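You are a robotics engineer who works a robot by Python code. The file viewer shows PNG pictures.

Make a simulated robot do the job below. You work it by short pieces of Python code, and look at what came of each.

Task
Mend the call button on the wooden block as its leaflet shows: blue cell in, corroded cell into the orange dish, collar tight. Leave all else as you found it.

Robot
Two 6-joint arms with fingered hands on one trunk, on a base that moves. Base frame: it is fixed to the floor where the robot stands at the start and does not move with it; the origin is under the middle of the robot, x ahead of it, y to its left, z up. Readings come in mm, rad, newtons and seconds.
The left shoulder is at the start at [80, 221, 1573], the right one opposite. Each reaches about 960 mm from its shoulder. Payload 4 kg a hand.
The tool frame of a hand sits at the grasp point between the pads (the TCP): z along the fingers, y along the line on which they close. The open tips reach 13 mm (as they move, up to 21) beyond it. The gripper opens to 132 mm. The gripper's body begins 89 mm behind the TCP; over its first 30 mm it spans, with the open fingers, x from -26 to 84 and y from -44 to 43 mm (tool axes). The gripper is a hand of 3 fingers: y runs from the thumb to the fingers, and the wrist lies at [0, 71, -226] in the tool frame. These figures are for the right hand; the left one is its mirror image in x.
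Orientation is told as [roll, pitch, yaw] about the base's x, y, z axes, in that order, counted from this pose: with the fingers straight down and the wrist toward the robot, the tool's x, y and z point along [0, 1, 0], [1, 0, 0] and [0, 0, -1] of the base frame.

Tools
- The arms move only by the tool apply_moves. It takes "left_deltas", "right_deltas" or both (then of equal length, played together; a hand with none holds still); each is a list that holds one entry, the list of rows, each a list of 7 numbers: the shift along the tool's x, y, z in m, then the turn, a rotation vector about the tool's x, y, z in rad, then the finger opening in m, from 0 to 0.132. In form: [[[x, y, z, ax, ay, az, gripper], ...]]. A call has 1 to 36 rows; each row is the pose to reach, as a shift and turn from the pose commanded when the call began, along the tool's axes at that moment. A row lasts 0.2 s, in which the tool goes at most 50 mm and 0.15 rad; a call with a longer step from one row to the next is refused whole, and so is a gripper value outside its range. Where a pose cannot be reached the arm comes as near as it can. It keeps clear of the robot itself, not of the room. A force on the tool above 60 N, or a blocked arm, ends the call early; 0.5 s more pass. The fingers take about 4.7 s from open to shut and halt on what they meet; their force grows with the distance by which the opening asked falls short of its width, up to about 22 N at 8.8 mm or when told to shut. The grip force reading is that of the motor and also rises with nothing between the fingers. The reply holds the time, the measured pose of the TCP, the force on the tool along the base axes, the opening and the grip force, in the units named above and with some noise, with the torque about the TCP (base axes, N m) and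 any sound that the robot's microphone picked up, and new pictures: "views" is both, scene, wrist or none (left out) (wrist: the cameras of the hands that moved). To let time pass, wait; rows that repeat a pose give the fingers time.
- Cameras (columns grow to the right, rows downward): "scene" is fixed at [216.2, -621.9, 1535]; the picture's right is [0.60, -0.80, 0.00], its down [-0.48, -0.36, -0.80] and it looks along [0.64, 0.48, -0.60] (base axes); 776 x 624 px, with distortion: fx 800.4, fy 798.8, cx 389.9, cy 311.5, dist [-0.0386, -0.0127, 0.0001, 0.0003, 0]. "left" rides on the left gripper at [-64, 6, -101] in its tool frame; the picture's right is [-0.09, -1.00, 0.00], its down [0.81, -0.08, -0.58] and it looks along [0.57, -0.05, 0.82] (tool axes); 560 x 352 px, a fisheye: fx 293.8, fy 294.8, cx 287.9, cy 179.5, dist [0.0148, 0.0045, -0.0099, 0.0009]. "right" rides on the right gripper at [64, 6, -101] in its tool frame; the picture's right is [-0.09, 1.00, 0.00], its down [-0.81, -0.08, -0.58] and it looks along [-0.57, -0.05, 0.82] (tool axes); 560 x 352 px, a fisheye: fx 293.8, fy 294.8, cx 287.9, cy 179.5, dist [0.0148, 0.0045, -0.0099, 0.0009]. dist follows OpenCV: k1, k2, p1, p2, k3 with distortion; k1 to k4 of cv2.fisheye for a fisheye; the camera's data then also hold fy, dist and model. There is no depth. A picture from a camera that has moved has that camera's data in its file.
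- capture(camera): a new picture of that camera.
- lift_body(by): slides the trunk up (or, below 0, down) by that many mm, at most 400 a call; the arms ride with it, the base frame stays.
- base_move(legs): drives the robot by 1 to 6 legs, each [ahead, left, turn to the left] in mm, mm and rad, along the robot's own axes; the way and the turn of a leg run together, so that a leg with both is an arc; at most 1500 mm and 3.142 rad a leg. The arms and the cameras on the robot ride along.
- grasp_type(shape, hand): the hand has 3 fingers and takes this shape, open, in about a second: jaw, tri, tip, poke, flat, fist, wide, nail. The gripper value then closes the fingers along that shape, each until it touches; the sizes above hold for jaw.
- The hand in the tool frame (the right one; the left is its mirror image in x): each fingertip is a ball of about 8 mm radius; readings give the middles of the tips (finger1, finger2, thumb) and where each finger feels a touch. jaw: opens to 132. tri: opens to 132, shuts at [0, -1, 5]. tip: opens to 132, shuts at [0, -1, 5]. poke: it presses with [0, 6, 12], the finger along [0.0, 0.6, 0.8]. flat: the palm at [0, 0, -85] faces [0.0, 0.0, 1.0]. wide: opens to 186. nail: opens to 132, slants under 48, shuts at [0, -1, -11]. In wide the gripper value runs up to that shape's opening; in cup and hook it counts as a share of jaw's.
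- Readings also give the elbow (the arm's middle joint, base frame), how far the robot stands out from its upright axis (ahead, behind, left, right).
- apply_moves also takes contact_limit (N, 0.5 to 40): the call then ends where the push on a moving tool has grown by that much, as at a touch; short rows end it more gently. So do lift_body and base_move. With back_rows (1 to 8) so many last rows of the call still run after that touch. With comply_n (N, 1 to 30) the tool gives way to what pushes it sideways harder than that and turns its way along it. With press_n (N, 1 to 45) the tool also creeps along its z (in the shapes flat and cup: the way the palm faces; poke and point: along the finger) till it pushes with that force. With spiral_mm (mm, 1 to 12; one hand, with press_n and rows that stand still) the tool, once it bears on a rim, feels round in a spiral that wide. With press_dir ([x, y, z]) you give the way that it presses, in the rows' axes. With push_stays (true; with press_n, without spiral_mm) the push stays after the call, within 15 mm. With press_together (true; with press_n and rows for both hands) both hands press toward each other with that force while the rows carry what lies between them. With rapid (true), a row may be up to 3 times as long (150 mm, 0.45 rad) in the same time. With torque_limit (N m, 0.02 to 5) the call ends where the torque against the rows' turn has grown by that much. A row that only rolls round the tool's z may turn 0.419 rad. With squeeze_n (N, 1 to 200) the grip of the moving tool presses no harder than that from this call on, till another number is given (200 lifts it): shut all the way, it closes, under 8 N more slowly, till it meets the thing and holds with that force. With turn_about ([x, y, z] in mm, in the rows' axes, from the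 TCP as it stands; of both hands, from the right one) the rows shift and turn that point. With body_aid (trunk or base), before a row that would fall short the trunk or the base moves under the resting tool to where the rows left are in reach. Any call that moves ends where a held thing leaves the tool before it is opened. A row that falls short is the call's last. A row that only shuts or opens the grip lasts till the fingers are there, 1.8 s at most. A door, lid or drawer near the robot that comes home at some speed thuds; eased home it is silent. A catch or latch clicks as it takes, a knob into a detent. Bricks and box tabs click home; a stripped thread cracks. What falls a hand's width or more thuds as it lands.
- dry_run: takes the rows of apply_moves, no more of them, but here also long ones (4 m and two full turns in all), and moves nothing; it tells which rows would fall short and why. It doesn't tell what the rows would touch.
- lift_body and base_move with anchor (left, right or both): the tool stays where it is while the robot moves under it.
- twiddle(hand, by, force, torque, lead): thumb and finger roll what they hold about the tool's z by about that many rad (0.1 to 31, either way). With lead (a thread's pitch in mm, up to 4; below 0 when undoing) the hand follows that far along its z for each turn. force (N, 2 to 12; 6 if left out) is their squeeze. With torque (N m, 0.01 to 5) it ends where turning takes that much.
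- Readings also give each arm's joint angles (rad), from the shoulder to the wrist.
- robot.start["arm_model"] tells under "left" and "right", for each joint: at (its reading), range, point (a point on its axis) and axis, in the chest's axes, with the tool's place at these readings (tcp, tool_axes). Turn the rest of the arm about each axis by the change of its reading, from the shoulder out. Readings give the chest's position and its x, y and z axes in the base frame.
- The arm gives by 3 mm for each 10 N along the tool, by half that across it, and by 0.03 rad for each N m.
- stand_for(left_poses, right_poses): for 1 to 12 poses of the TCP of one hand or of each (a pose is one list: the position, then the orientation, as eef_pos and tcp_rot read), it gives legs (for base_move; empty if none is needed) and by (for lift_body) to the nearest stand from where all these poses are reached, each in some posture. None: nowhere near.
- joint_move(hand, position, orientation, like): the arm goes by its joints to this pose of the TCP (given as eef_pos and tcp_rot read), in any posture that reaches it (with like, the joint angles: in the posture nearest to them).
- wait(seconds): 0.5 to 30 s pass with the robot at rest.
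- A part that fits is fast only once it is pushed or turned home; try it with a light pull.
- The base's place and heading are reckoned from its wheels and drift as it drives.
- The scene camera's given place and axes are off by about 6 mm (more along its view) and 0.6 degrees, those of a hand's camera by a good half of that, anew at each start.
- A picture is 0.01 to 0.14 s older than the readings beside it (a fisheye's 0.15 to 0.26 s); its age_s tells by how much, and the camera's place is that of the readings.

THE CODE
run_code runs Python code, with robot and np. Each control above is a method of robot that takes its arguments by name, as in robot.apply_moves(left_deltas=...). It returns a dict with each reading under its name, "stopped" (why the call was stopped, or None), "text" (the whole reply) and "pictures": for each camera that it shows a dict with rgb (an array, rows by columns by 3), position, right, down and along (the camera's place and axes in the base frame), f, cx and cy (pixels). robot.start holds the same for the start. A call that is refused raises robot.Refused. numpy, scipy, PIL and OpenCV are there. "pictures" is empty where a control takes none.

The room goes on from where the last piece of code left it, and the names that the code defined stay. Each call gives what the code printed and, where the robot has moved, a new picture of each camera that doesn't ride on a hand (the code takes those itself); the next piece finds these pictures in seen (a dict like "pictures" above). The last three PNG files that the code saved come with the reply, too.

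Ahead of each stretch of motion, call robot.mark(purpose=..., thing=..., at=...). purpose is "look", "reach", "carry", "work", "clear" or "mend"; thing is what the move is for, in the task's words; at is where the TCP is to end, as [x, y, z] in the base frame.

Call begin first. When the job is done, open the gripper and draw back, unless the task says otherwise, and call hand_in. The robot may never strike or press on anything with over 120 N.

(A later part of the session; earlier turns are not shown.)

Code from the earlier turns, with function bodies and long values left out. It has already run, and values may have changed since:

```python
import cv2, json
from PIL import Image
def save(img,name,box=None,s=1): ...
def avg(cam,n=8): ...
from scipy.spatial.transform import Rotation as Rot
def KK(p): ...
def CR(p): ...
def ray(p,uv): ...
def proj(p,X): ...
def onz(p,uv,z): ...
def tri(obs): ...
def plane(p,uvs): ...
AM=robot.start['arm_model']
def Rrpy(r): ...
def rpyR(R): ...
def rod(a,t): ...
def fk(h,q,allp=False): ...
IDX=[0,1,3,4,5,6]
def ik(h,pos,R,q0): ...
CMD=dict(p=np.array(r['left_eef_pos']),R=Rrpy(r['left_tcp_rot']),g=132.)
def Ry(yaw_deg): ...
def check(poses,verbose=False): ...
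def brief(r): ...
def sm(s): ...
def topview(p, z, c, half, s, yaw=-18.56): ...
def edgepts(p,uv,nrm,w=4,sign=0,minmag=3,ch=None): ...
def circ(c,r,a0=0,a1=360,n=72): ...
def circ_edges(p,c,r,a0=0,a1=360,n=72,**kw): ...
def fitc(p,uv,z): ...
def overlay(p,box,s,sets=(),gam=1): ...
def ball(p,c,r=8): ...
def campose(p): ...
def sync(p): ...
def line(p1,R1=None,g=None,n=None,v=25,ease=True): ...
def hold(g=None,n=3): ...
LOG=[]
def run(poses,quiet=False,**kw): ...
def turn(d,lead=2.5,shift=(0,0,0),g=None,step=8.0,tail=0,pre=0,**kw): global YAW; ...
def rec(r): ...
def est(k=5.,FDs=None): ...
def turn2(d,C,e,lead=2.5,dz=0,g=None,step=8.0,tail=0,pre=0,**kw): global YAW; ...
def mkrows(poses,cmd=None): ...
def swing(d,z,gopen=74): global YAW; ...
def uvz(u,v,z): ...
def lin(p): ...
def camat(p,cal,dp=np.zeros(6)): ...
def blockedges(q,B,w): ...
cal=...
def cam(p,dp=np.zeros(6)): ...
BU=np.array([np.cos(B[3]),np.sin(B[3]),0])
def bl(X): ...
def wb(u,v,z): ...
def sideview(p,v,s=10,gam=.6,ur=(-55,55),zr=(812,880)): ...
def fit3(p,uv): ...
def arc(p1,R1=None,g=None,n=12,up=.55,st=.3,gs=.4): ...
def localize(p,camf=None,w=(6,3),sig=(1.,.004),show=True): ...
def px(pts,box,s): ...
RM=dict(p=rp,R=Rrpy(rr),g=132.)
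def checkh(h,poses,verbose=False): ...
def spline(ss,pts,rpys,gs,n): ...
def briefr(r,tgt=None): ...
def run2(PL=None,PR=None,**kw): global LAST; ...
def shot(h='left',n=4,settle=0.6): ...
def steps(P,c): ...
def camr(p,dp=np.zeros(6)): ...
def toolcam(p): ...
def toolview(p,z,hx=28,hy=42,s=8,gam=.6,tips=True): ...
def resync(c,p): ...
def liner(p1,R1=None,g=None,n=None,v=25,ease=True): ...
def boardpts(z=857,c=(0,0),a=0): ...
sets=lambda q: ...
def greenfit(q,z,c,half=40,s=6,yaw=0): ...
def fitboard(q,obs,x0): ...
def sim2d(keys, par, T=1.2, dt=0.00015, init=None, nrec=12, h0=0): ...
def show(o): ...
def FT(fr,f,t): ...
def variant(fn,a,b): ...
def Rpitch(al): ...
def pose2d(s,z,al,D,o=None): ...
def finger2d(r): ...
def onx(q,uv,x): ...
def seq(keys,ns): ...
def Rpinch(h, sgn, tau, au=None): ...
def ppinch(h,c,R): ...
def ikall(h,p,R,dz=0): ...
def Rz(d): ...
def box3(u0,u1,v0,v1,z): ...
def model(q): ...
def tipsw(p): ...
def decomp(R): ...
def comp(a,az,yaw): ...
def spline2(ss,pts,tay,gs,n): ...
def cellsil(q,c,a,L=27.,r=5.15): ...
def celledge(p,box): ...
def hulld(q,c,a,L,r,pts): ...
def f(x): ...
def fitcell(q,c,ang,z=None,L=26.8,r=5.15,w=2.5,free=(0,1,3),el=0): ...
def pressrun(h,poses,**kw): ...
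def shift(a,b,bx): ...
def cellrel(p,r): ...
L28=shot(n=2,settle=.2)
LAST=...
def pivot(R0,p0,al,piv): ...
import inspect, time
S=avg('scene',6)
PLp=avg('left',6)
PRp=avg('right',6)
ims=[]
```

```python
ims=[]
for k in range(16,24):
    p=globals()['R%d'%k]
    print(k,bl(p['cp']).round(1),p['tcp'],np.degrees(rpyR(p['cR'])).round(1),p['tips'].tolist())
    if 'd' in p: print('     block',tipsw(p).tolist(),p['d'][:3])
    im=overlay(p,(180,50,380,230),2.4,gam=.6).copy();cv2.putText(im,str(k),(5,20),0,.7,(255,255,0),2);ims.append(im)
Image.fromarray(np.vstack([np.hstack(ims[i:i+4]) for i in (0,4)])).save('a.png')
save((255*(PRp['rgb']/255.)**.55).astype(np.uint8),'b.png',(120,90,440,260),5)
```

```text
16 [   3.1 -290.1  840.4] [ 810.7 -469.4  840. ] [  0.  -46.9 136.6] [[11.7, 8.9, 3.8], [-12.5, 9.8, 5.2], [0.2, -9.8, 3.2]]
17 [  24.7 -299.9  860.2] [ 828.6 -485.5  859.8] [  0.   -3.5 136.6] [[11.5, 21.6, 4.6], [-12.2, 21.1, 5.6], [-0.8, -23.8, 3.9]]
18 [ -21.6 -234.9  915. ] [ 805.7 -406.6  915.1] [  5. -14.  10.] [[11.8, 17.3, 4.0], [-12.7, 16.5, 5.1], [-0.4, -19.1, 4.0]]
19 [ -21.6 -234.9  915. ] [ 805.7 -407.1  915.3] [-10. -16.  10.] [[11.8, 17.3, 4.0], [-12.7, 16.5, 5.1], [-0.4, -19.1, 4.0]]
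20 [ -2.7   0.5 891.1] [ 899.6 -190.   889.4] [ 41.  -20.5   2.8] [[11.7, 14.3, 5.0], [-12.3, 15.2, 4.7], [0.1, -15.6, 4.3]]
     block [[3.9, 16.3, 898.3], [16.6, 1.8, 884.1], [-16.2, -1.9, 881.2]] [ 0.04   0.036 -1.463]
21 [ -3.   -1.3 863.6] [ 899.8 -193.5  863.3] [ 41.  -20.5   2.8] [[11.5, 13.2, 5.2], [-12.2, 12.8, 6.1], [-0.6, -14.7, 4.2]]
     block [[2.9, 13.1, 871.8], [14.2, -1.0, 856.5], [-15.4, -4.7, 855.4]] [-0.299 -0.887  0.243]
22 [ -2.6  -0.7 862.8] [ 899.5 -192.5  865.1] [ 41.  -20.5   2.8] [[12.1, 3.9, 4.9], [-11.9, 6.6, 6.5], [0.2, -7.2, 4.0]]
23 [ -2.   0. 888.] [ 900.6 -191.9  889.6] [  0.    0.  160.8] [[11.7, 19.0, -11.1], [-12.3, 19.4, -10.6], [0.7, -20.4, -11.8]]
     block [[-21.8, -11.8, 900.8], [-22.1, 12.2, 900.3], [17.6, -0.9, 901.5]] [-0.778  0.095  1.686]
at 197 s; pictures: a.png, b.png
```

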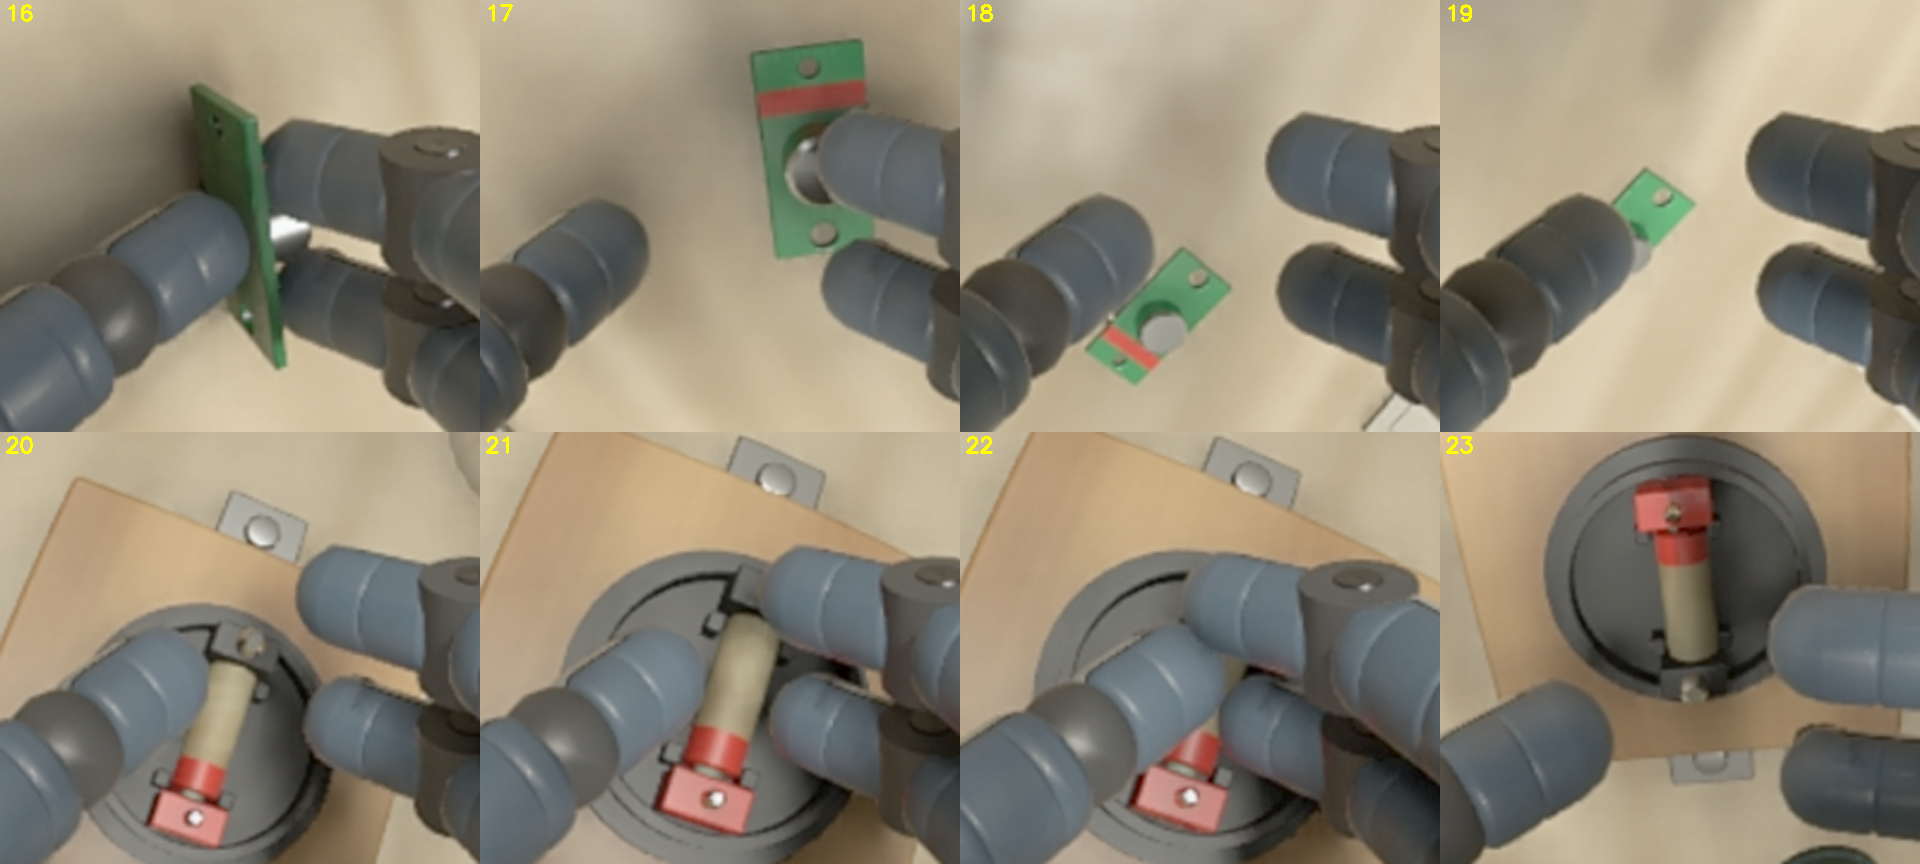

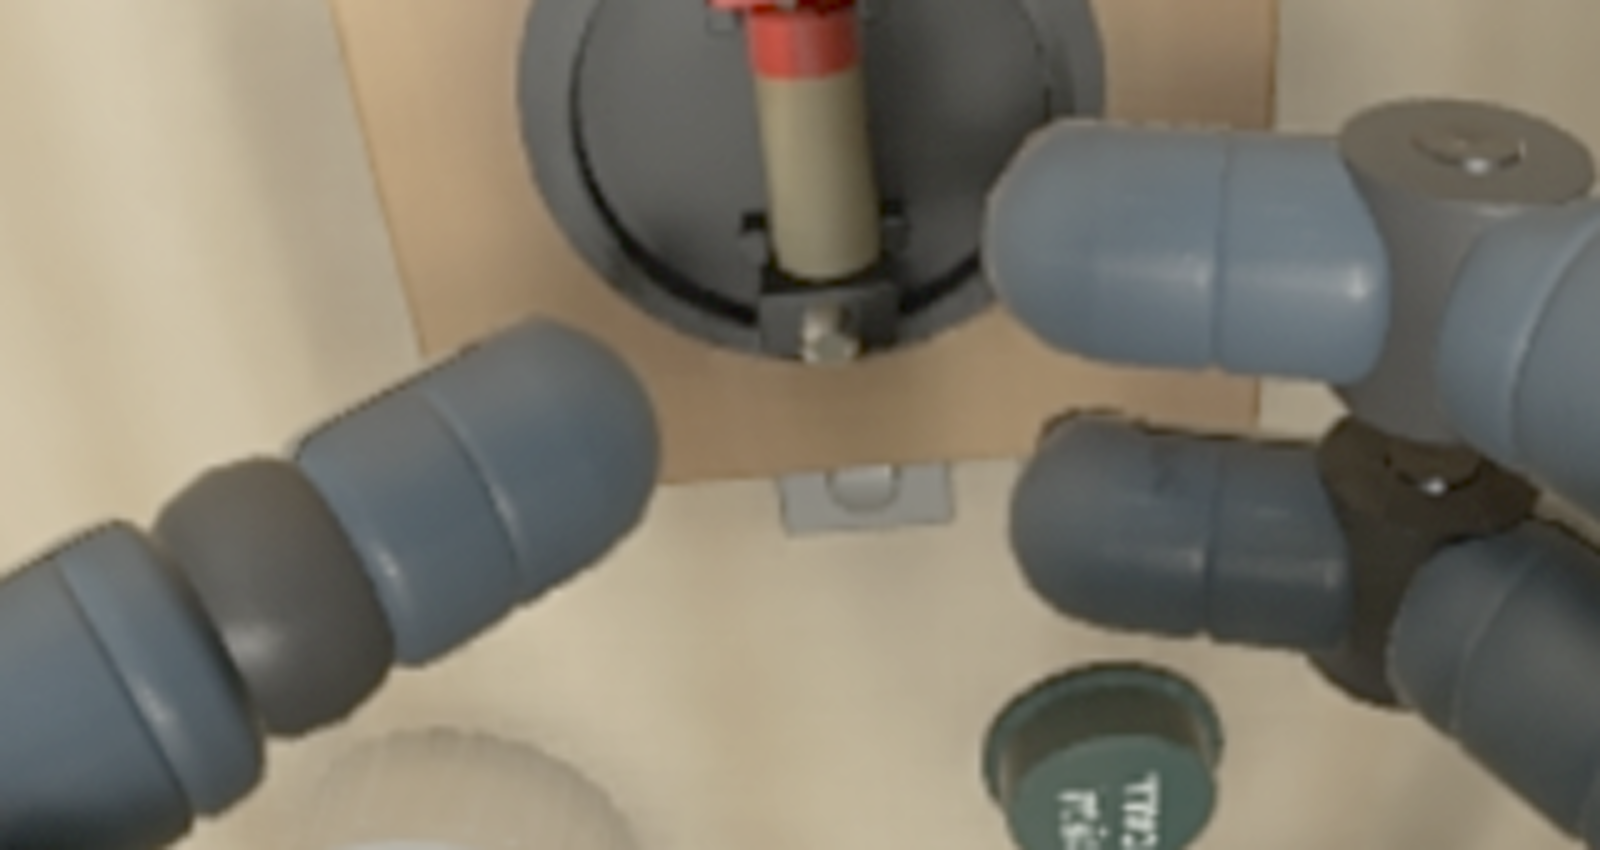

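```python
print(AM['left']['range'],AM['right']['range'],IDX)
au=np.array([np.cos(np.radians(-21.5)),np.sin(np.radians(-21.5)),0])
cb=np.array([888.8,31.8,834.5])
for h,sg,tau in [('left',-1,45),('left',-1,40),('left',1,25),('left',1,45),('right',1,45),('right',1,50)]:
    for nm,c,a in (('mat',cb,au),('base',wb(0,0,856),BU)):
        R=Rpinch(h,sg,tau,a);p=ppinch(h,c,R)
        print(h,sg,tau,nm,np.degrees(rpyR(R)).round(0),ikall(h,p,R))
```

```text
[[-1.8675, 1.8675], [-1.15192, 2.16421], [0.0, 0.0], [0.03491, 2.56563], [-2.86234, 2.86234], [-2.00713, 2.00713], [-3.00197, 3.00197]] [[-1.8675, 1.8675], [-1.15192, 2.16421], [0.0, 0.0], [0.03491, 2.56563], [-2.86234, 2.86234], [-2.00713, 2.00713], [-3.00197, 3.00197]] [0, 1, 3, 4, 5, 6]
left -1 45 mat [-41. -21. 136.] [array([-0.07, -0.28,  0.  ,  1.42, -0.6 , -0.61,  2.8 ])]
left -1 45 base [-41. -21. 139.] [array([-0.62,  0.13,  0.  ,  1.07, -0.75, -1.  , -2.95]), array([-0.62,  0.13,  0.  ,  1.07,  2.39,  1.  ,  0.2 ])]
left -1 40 mat [-36. -19. 135.] [array([ 0.  , -0.29,  0.  ,  1.47, -0.39, -0.59,  2.61])]
left -1 40 base [-36. -19. 137.] [array([-0.59,  0.09,  0.  ,  1.16, -0.67, -0.96, -3.  ]), array([-0.59,  0.09,  0.  ,  1.16,  2.47,  0.96,  0.14])]
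left 1 25 mat [-22. -12. -49.] [array([ 0.44,  0.13,  0.  ,  1.12, -0.25, -1.79, -1.15])]
left 1 25 base [-22. -12. -47.] [array([-0.08,  0.24,  0.  ,  1.04,  0.07, -1.86, -0.59])]
left 1 45 mat [-41. -21. -44.] [array([ 0.59,  0.34,  0.  ,  0.69, -0.09, -1.73, -1.4 ])]
left 1 45 base [-41. -21. -41.] [array([ 0.08,  0.31,  0.  ,  0.82,  0.26, -1.78, -0.9 ])]
right 1 45 mat [ 41. -21.   1.] []
right 1 45 base [ 41. -21.   3.] [array([-0.45,  0.52,  0.  ,  0.48,  0.57, -1.45, -0.5 ])]
right 1 50 mat [ 46. -22.  -1.] []
right 1 50 base [ 46. -22.   1.] [array([-0.42,  0.55,  0.  ,  0.36,  0.64, -1.39, -0.62])]
at 197 s; pictures: none, as the robot has not moved
```

```python
axb=np.array([np.cos(np.radians(68.5)),np.sin(np.radians(68.5)),0])
Ro=Rpinch('right',1,2,au)
cb=np.array([888.8,31.8,836.3])+2.5*axb
po=ppinch('right',cb,Ro);print(po,np.degrees(rpyR(Ro)))
d0=decomp(CMD['R']);d1=decomp(Ro)
P=[]
for i in range(1,8):
    s=sm(i/7);R=Rot.from_rotvec(Rot.from_matrix(Ro@CMD['R'].T).as_rotvec()*s).as_matrix()@CMD['R']
    p=CMD['p']+(po-CMD['p'])*s;p[2]=CMD['p'][2]+(po[2]-CMD['p'][2])*sm(max(0,(i-3)/4))+1.5*np.sin(np.pi*min(1,i/5))
    P.append((p,R,11))
print(steps(P,CMD))
if checkh('left',P)<.004:
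    robot.mark(purpose='reach',thing='blue cell',at=po.round(1).tolist())
    r=run2(P,None)
    L30=shot('left');x,sil=cellrel(L30,r)
    Image.fromarray(np.hstack([overlay(L30,(200,80,380,220),5,sil,gam=.6),cv2.resize(toolview(L30,CMD['p'][2]-829),(1050,700))])).save('a.png')
```

```text
[889.142  39.96  841.135] [ 1.737 -0.992  8.23 ]
(np.float64(2.2354391255960544), 0.1177793128487667)
left ik worst 0.0 margin 0.038 maxstep 0.102 qend [ 0.386  0.08   0.     1.198  0.023 -1.961  0.083]
t 198.6 stop None pos [884.8, 39.5, 841.1] rot [ 2.  -1.1  7.7] F [-0.7, 0.4, 0.0] T [-0.04, 0.01, -0.02] gap 9.6 gf 0.0 tips [[-11.4, 14.7, 5.3], [12.2, 13.1, 5.0], [-0.4, -14.6, 4.0]]
    {"left joints allow a turn about the tool's z of": [3.142, -2.967]}
    meas-cmd [-4.3 -0.5 -0. ] [ 0.29 -0.11 -0.49] [-825.0, 15.0]
cell [888.948  35.285 829.035] 66.8 in tool [-4.963 -1.07  11.938] moved -2.048928101047271
at 199 s; pictures: scene, a.png
```

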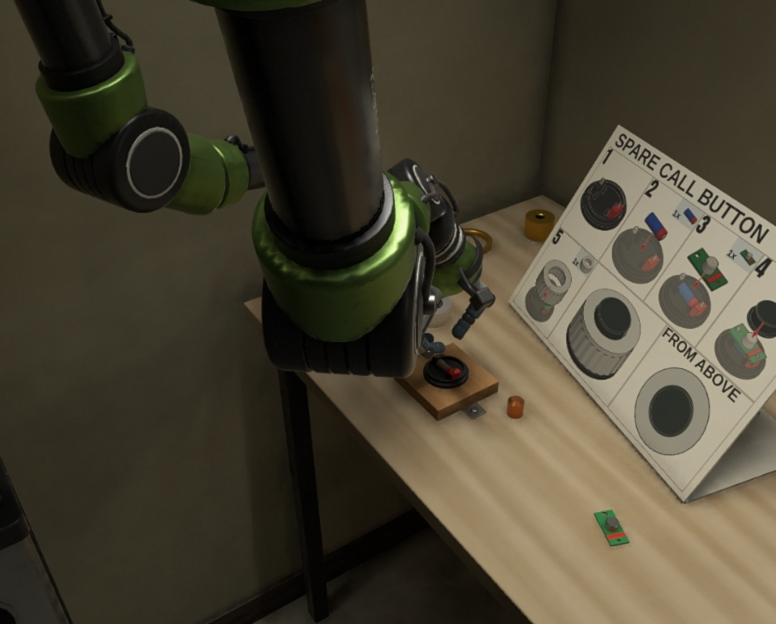

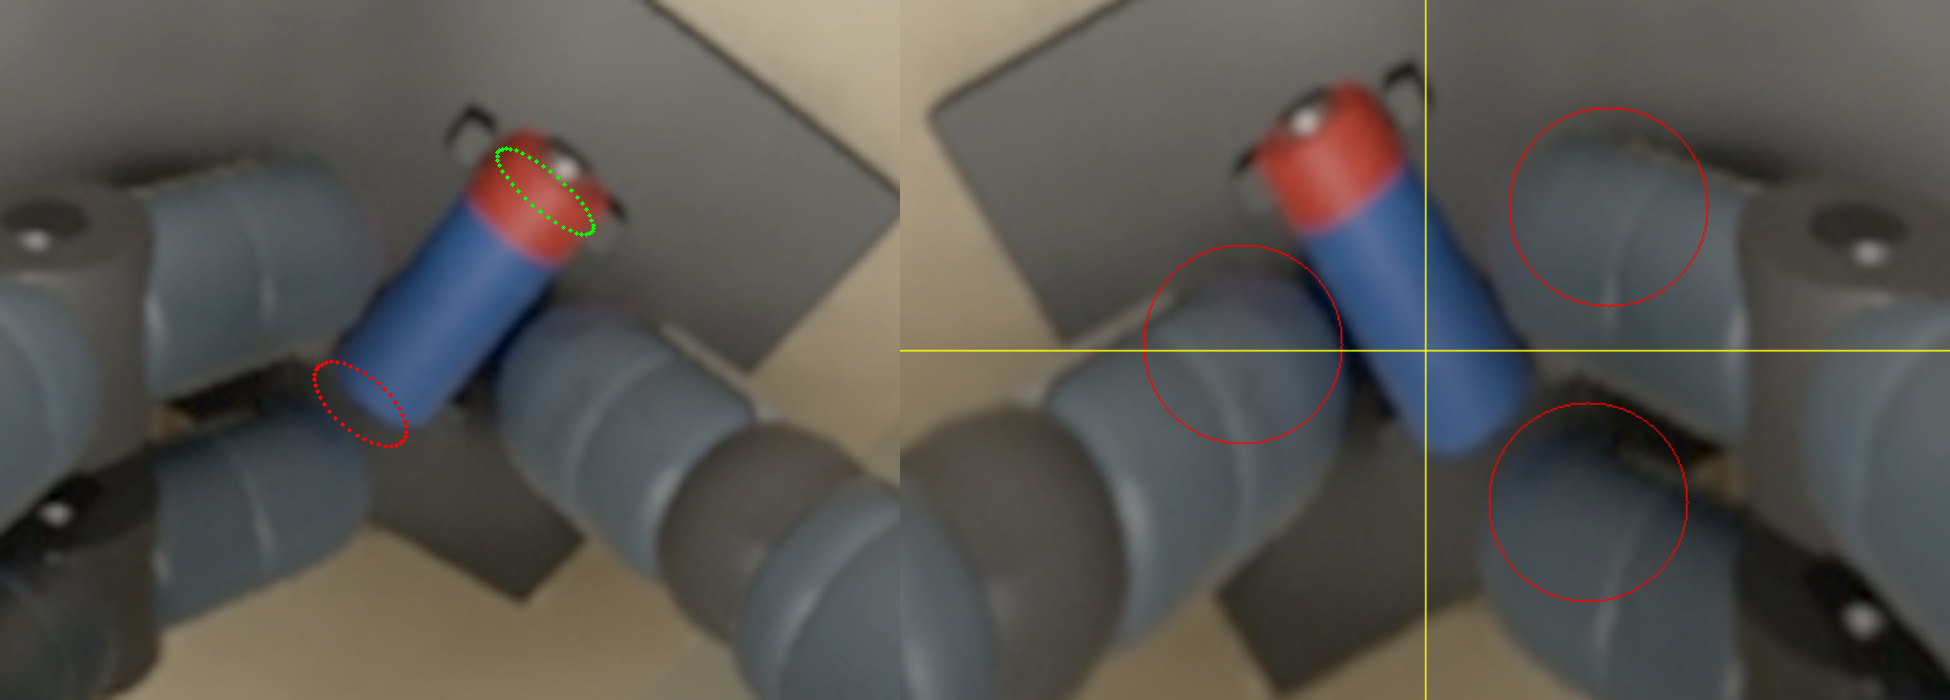

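```python
def cellfit(p,c,ang,free=(0,1,3),camf=None,offs=(-3,-1.5,0,1.5,3),el=0):
    q=(camf or (cam if p['h']=='left' else camr))(p);best=None
    a0=np.array([np.cos(np.radians(ang)),np.sin(np.radians(ang)),0])
    for dx in offs:
        x,e,sil=fitcell(q,np.array(c)+a0*dx,np.radians(ang),L=26.8,free=free,el=el)
        a=np.array([np.cos(x[3])*np.cos(x[5]),np.sin(x[3])*np.cos(x[5]),np.sin(x[5])]);sc=(abs(hulld(q,x[:3],a,x[4],5.15,e))<.7).sum()
        if best is None or sc>best[0]: best=(sc,x,sil,len(e))
    sc,x,sil,n=best;print('cell',x[:3].round(2),np.degrees(x[[3,5]]).round(1),'L',x[4].round(1),'tool',(p['cR'].T@(x[:3]-p['cp'])).round(2),sc,n)
    return x,sil
x,sil=cellfit(L30,CMD['p']+Ro@[-6.8,-2.7,12.1],67)
x2,sil2=cellfit(L30,x[:3],67,free=(0,1,2,3),offs=(0,))
Image.fromarray(np.hstack([overlay(L30,(200,80,380,220),5,sil,gam=.6),overlay(L30,(200,80,380,220),5,sil2,gam=.6)])).save('a.png')
```

```text
cell [887.83  32.8  828.79] [67.9  0. ] L 26.8 tool [-7.26 -2.53 12.09] 64 116
cell [887.04  36.24 823.33] [68.4  0. ] L 26.8 tool [-3.91 -2.92 17.64] 72 114
at 199 s; pictures: a.png
```

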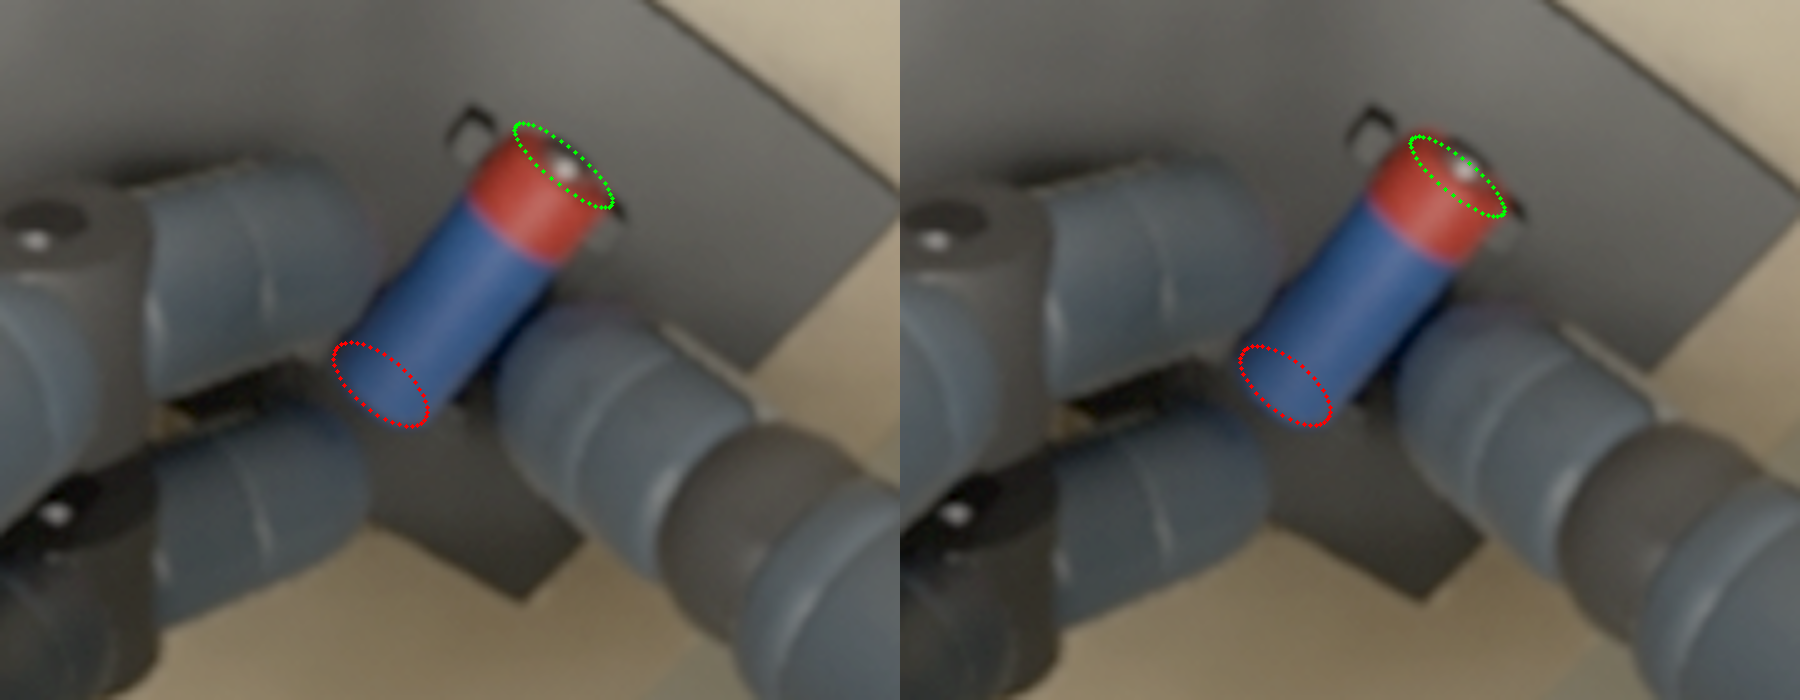

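```python
def sphsil(q,c,r=8.,n=40):
    d=c-q['position'];D=np.linalg.norm(d);d/=D;e1=np.cross(d,[0,1,0.3]);e1/=np.linalg.norm(e1);e2=np.cross(d,e1)
    t=np.linspace(0,2*np.pi,n,endpoint=False);rr=r*D/np.sqrt(D*D-r*r)
    return proj(q,c+rr*(np.cos(t)[:,None]*e1+np.sin(t)[:,None]*e2))
def tipsil(p,r=8.):
    q=toolcam(p);t=p['tips'].copy();t[:,0]=np.round(t[:,0]/12)*12
    return [sphsil(q,c.astype(float),r) for c in t]
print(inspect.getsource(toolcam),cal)
Image.fromarray(np.hstack([overlay(L30,(200,80,380,220),5,tipsil(L30),gam=.5),overlay(L28,(200,80,380,220),5,tipsil(L28),gam=.5)])).save('a.png')
```

```text
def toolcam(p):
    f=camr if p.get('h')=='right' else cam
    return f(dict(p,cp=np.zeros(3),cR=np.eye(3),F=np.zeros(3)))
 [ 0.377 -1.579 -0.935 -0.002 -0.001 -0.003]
at 199 s; pictures: a.png
```

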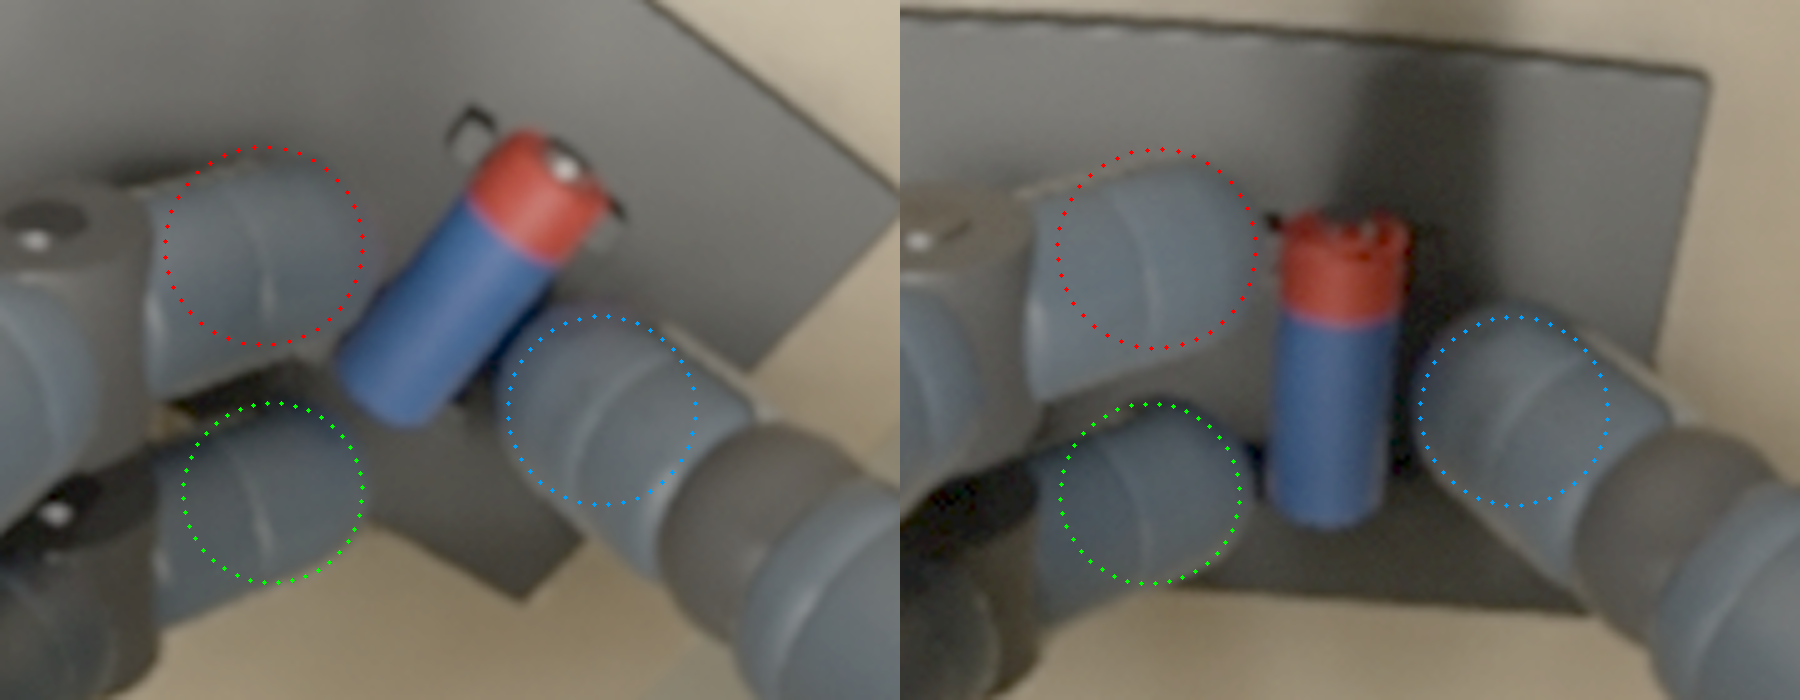

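```python
p1=CMD['p']+Ro@[1.3,-1.0,0];p1[2]=CMD['p'][2]
robot.mark(purpose='reach',thing='blue cell',at=[*p1[:2].round(1),838.0])
r=pressrun('left',[(p1,Ro,11)]*5,press_n=2)
print(r['text'][-600:]);print(CMD['p'])
L31=shot('left');x,sil=cellfit(L31,np.r_[887.8,32.8,828.5],68)
Image.fromarray(np.hstack([overlay(L31,(200,80,380,220),5,sil,gam=.6),overlay(L31,(200,80,380,220),5,tipsil(L31,8.7),gam=.5)])).save('a.png')
```

```text
t 200.2 stop None pos [885.6, 40.5, 838.3] rot [ 2.  -1.   7.7] F [-0.7, 0.0, 1.6] T [-0.02, 0.07, -0.02] gap 9.7 gf 0.0 tips [[-11.4, 14.7, 5.3], [12.2, 13.1, 5.0], [-0.4, -14.6, 4.0]]
    {'left_mean force': [-0.16, -0.01, 0.47], 'left_touch': [None, None, [-5.2, -14.9, 14.7]], "left joints allow a turn about the tool's z of": [3.142, -2.967]}
    meas-cmd [-2.4 -0.6 -2.8] [ 0.27 -0.   -0.49] [-825.0, 15.0]
-0.02, -0.02, 0.03]
right_finger_gap: 23.8
right_finger_force: 0.0
right_shape: nail
right_fingertips: [[11.7, 19.0, -11.1], [-12.3, 19.4, -10.6], [0.7, -20.4, -11.8]]
right_joint angles: [-0.848, 0.267, 0.0, 1.107, -0.635, -0.986, -2.016]
right_elbow: [549.0, -336.8, 1218.9]
left joints allow a turn about the tool's z of: [3.142, -2.967]
trunk travel left (down, up): [-825.0, 15.0]
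robot x, y, heading: [429.4, -171.2, -0.313]
stands out: [535.0, 290.0, 420.0, 320.0]
chest position: [429.2, -168.8, 1573.4]
chest axes: [[0.9516, -0.3072, -0.0017], [0.3072, 0.9516, -0.001], [0.002, 0.0005, 1.0]]
[887.965  41.103 838.3  ]
cell [888.25  32.54 828.5 ] [67.2  0. ] L 26.8 tool [-8.81 -1.12  9.52] 66 118
at 200 s; pictures: scene, a.png
```

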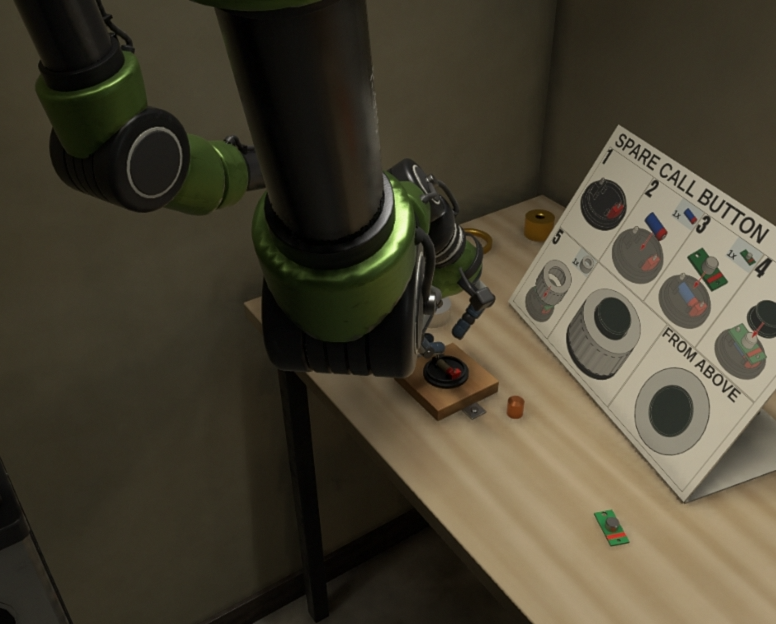

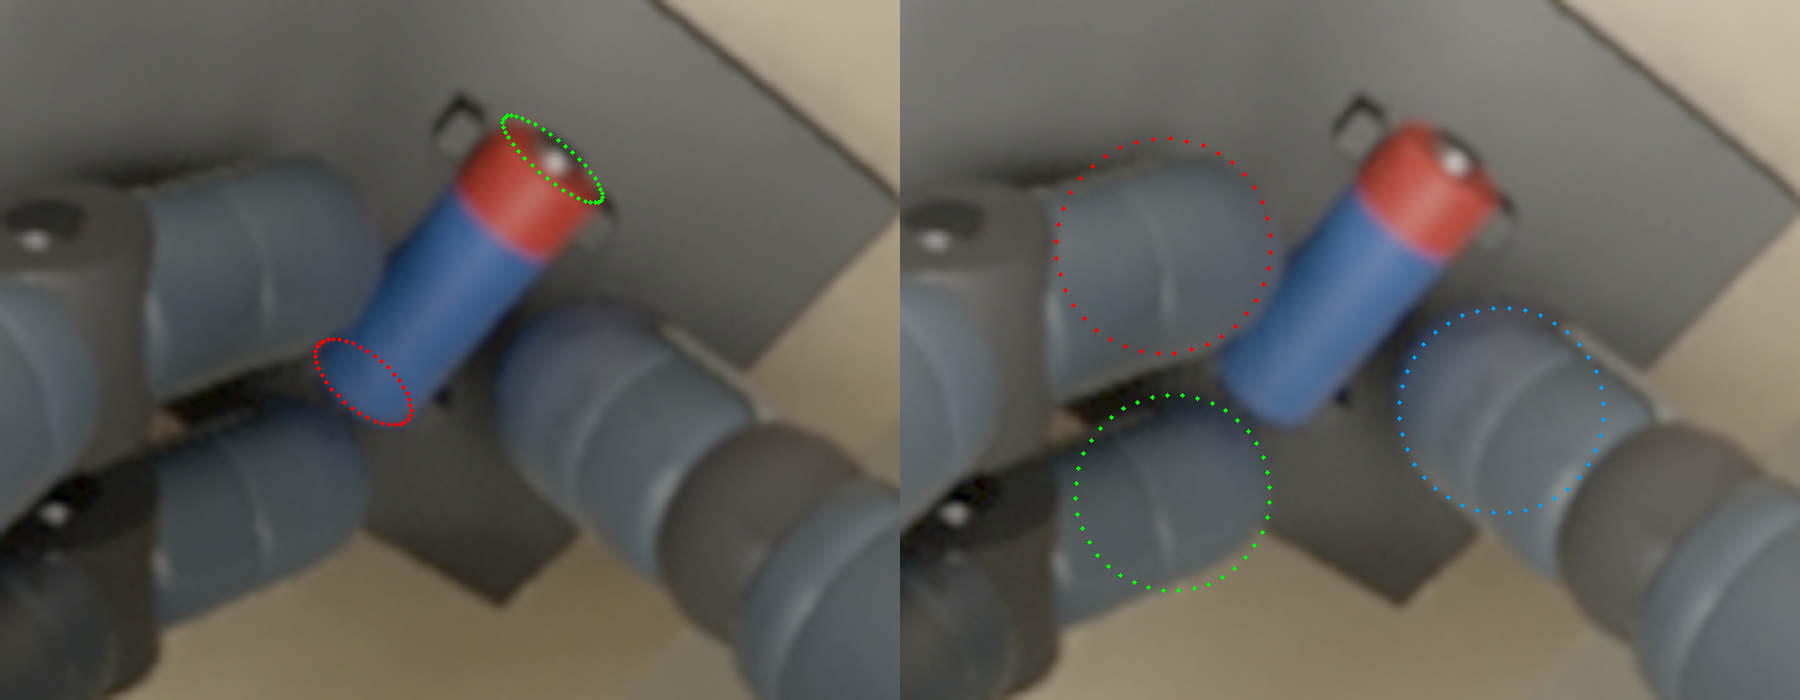

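```python
def quick(h):
    c=CMD if h=='left' else RM
    rr=robot.capture(camera=h);q=dict(rr['pictures'][h]);q['t']=rr.get('t')
    q['tcp']=np.array(LAST[h+'_eef_pos']);q['R']=Rrpy(LAST[h+'_tcp_rot']);q['cp']=c['p'].copy();q['cR']=c['R'].copy();q['tips']=np.array(LAST[h+'_fingertips']);q['h']=h;q['wall']=time.time();lin(q);return q
robot.mark(purpose='reach',thing='blue cell',at=CMD['p'].round(1).tolist())
r=run2([(CMD['p'],Ro,3)],None,squeeze_n=2)
Q=[quick('left')]
tt=r.get('left_touch') or [None]*3
if tt[0] is not None and tt[2] is not None:
    pu=CMD['p']+[0,0,7]
    robot.mark(purpose='carry',thing='blue cell',at=pu.round(1).tolist())
    r=run2(line(pu,n=3),None)
    Q.append(quick('left'));time.sleep(.8);Q.append(quick('left'))
print([(q['t'],round(q['wall']-Q[0]['wall'],2)) for q in Q])
Image.fromarray(np.hstack([overlay(q,(220,80,360,220),4.5,gam=.6) for q in Q])).save('a.png')
```

```text
t 201.2 stop None pos [885.0, 41.1, 838.4] rot [ 2.  -1.1  7.7] F [-0.5, 0.2, -0.5] T [0.0, -0.02, -0.03] gap 5.5 gf 2.0 tips [[-12.6, 10.5, 4.3], [11.7, 10.0, 5.1], [0.1, -10.4, 3.1]]
    {'left_mean force': [-0.28, 0.02, 0.97], 'left_touch': [[-8.2, 4.8, 8.0], None, [-3.8, -3.0, 7.9]], "left joints allow a turn about the tool's z of": [3.142, -2.967]}
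    meas-cmd [-3.  -0.   0.1] [ 0.29 -0.11 -0.49] [-825.0, 15.0]
t 202.3 stop stopped in row 3 (left hand): the held thing left the tool; the commanded pose is now the measured one pos [884.4, 41.2, 844.9] rot [ 2.  -1.1  7.7] F [-0.3, -0.1, -0.4] T [-0.03, -0.02, -0.01] gap 2.5 gf 0.0 tips [[-12.6, 10.5, 4.3], [12.2, 8.5, 4.6], [0.5, -10.2, 3.7]]
    {"left joints allow a turn about the tool's z of": [3.142, -2.967], 'stopped in row 3 (left hand)': 'the held thing left the tool; the commanded pose is now the measured one'}
    meas-cmd [-3.6  0.1 -0.4] [ 0.29 -0.11 -0.49] [-825.0, 15.0]
[(None, 0.0), (None, 2.95), (None, 4.36)]
at 202 s; pictures: scene, a.png
```

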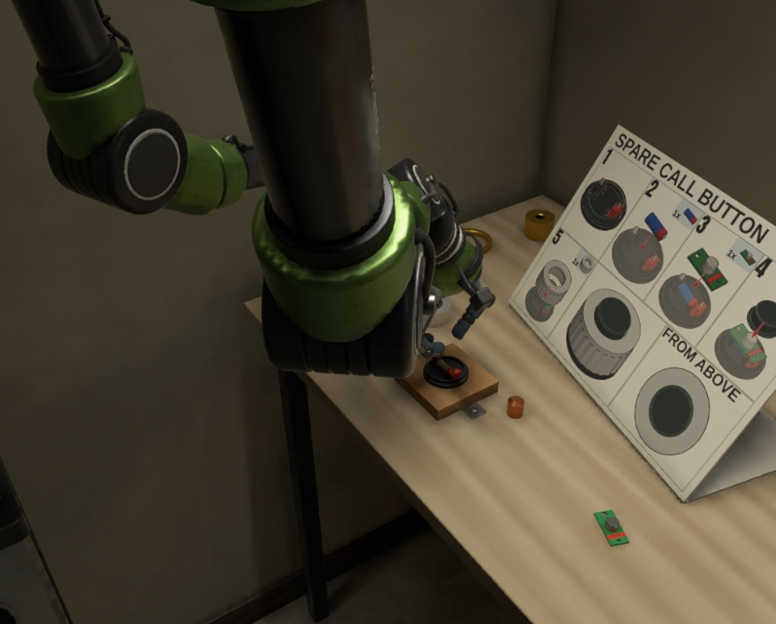

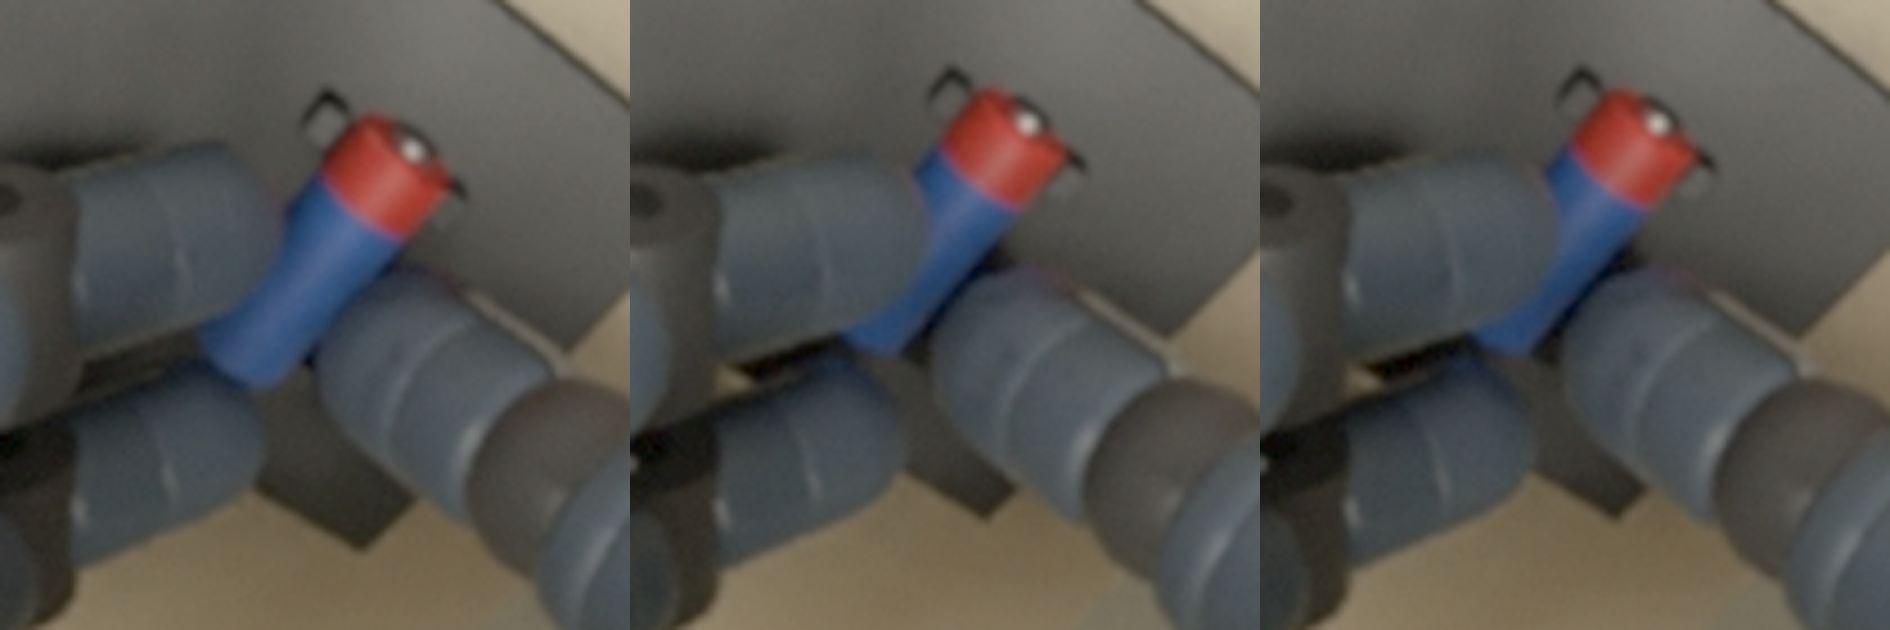

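```python
CMD.update(p=np.r_[p1[:2],844.9],R=Ro)
ims=[]
for k in ['R5','R6','R7','R8','R12','R13','R14','R15']:
    p=globals()[k]
    print(k,bl(p['cp']).round(1) if 'cp' in p else '',np.degrees(rpyR(p['cR'])).round(1) if 'cR' in p else '',np.array(p.get('tips',0)).tolist())
    im=overlay(p,(180,70,380,260),2.4,gam=.6).copy();cv2.putText(im,k,(5,20),0,.7,(255,255,0),2);ims.append(im)
Image.fromarray(np.vstack([np.hstack(ims[i:i+4]) for i in (0,4)])).save('a.png')
ims=[]
for k in ['L4','L5','L6','LC','L7','L8','L9','L10']:
    p=globals()[k]
    im=overlay(p,(150,70,420,280),1.8,gam=.6).copy();cv2.putText(im,k,(5,20),0,.7,(255,255,0),2);ims.append(im)
Image.fromarray(np.vstack([np.hstack(ims[i:i+4]) for i in (0,4)])).save('b.png')
for r_,p,R,kw in LOG: print(r_['t'],np.round(p,1),r_['left_eef_pos'][2],round(np.degrees(rpyR(R))[2]),r_['left_finger_gap'],r_['left_finger_force'],r_['left_wrist_force'],r_.get('left_mean force'),r_['left_ft_torque'],r_['stopped'])
```

```text
R5 [ -0.4  -0.  865.3] [  0.    0.  160.8] [[11.4, 17.8, 5.0], [-12.3, 18.2, 4.6], [-0.2, -18.0, 3.3]]
R6 [ -0.4  -0.  876.3] [  0.    0.  160.8] [[11.4, 17.8, 5.0], [-12.3, 18.2, 4.6], [-0.2, -18.0, 3.3]]
R7 [ -26.1 -295.1  932.3] [  0.3   0.2 140.3] [[12.3, 14.6, 4.8], [-11.7, 14.8, 4.9], [0.5, -13.9, 4.3]]
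R8 [ -26.1 -295.1  932.3] [  0.3   0.2 140.3] [[12.3, 14.6, 4.8], [-11.7, 14.8, 4.9], [0.5, -13.9, 4.3]]
R12 [ -26.9 -276.6  844. ] [  0.   12.8 136.6] [[11.4, 14.7, 4.8], [-11.2, 16.3, 4.1], [-0.1, -16.3, 4.0]]
R13 [ -18.4 -280.4  838.1] [  0.   12.8 136.6] [[11.4, 14.7, 4.8], [-11.2, 16.3, 4.1], [1.0, -16.9, 4.4]]
R14 [  -7.5 -285.3  846.3] [  0.   12.8 136.6] [[11.7, 16.3, 5.3], [-11.2, 16.3, 4.1], [1.0, -16.9, 4.4]]
R15 [  -1.4 -288.1  841.1] [  0.  -40.9 136.6] [[11.7, 8.9, 3.8], [-12.5, 9.8, 5.2], [0.2, -9.8, 3.2]]
16.9 [ 903.5 -194.5  860. ] 860.6 164 51.7 8.8 [0.8, 0.2, -0.6] [1.37, -0.39, -0.17] [0.05, 0.05, -0.03] None
19.3 [ 903.5 -194.5  860.2] 860.5 -166 50.8 22.0 [4.5, -1.0, -0.7] [4.09, -0.84, -0.15] [0.01, 0.0, -0.04] None
22.0 [ 905.2 -193.8  860.7] 860.0 -91 50.8 21.7 [5.5, 2.6, -0.5] [4.01, 2.52, -0.35] [-0.07, 0.0, -0.04] None
25.2 [ 904.1 -191.4  861.5] 859.5 19 50.8 22.3 [0.7, 2.1, -0.7] [-0.81, 2.86, -0.92] [0.07, -0.09, -0.04] None
28.9 [ 902.8 -194.   862.9] 860.3 132 50.8 22.1 [-0.3, -3.3, -4.5] [-0.42, -2.28, -4.26] [0.1, 0.09, 0.0] None
34.3 [ 904.5 -192.7  861.3] 860.7 164 72.9 0.0 [-0.9, -0.3, -1.1] None [0.0, 0.02, -0.02] None
35.9 [ 904.5 -192.7  861.3] 860.4 164 52.1 22.4 [3.1, 1.0, 0.0] [1.13, -0.06, 0.25] [0.07, 0.09, 0.03] None
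38.8 [ 904.6 -193.   863. ] 861.4 -100 51.9 22.0 [2.0, 2.4, -1.4] [0.87, 2.85, -1.4] [-0.04, 0.02, -0.06] None
43.1 [ 904.2 -192.4  864.7] 863.4 50 51.3 22.3 [-1.5, -2.4, -5.2] [-0.77, -3.15, -5.99] [0.1, -0.05, -0.04] None
45.9 [ 904.6 -192.7  865.1] 863.7 132 51.3 22.3 [0.5, -3.2, -4.2] [0.46, -3.15, -4.18] [0.03, 0.03, -0.12] None
52.5 [ 904.5 -192.7  863.4] 863.6 164 51.3 22.3 [2.8, -1.0, 0.0] [1.17, -0.6, 0.28] [-0.01, 0.06, -0.06] None
55.4 [ 904.6 -192.1  866. ] 863.0 -100 51.5 22.2 [1.7, 0.3, -7.0] [0.99, 0.46, -6.48] [-0.06, -0.02, -0.04] None
60.1 [ 904.1 -193.2  866.8] 866.3 50 50.9 21.6 [0.2, -0.4, 0.4] [-0.91, -0.42, -2.61] [-0.01, -0.02, 0.0] None
63.1 [ 904.9 -193.1  867.3] 866.7 132 50.9 21.4 [0.2, 0.2, -0.3] [0.36, -0.13, -0.3] [0.0, -0.02, 0.0] None
65.6 [ 904.9 -193.1  909.3] 909.3 132 50.9 21.8 [-0.2, -0.2, -0.6] None [0.01, -0.02, 0.0] None
67.5 [1024.4  -90.8  859. ] 857.7 132 50.9 22.5 [0.6, -0.2, -0.1] None [-0.01, -0.03, 0.03] None
71.4 [1024.4  -90.8  834. ] 833.9 132 51.7 22.3 [-0.5, -0.3, 1.5] None [0.07, 0.03, 0.04] None
73.7 [1024.4  -90.8  834. ] 833.4 132 60.3 0.0 [0.1, 1.2, 3.3] [0.45, -0.2, 2.13] [0.14, 0.09, 0.02] None
76.9 [ 904.5 -192.7  900. ] 900.0 132 48.4 0.1 [-0.3, 0.4, 0.3] None [-0.01, -0.01, -0.04] None
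78.3 [ 905.4 -193.9  875.5] 875.8 132 39.7 0.1 [0.0, 0.6, -0.1] None [-0.01, 0.01, 0.02] None
79.8 [ 905.4 -193.9  875.5] 875.9 132 27.2 5.7 [0.5, 0.9, 0.3] [-0.19, -0.06, 0.56] [0.01, 0.01, -0.01] None
81.5 [ 905.4 -193.9  899.5] 899.8 132 27.2 5.8 [-0.2, -0.1, 0.0] None [0.0, 0.02, -0.03] None
83.7 [914.4 -66.6 848. ] 847.9 132 27.2 5.7 [-0.1, 0.3, 0.0] None [0.03, -0.02, 0.0] None
85.9 [914.4 -66.6 835.2] 835.5 132 26.9 5.9 [-1.1, -0.3, -0.1] [-0.04, -0.02, -0.06] [-0.01, -0.04, 0.02] None
87.6 [914.4 -66.6 834.8] 835.5 132 39.4 0.1 [0.4, 0.2, 0.2] [0.01, -0.44, 0.89] [-0.02, 0.0, 0.01] None
90.1 [ 904.5 -192.9  898. ] 898.1 139 39.4 0.0 [0.6, 0.0, -0.3] None [0.01, 0.02, -0.01] None
at 202 s; pictures: a.png, b.png
```

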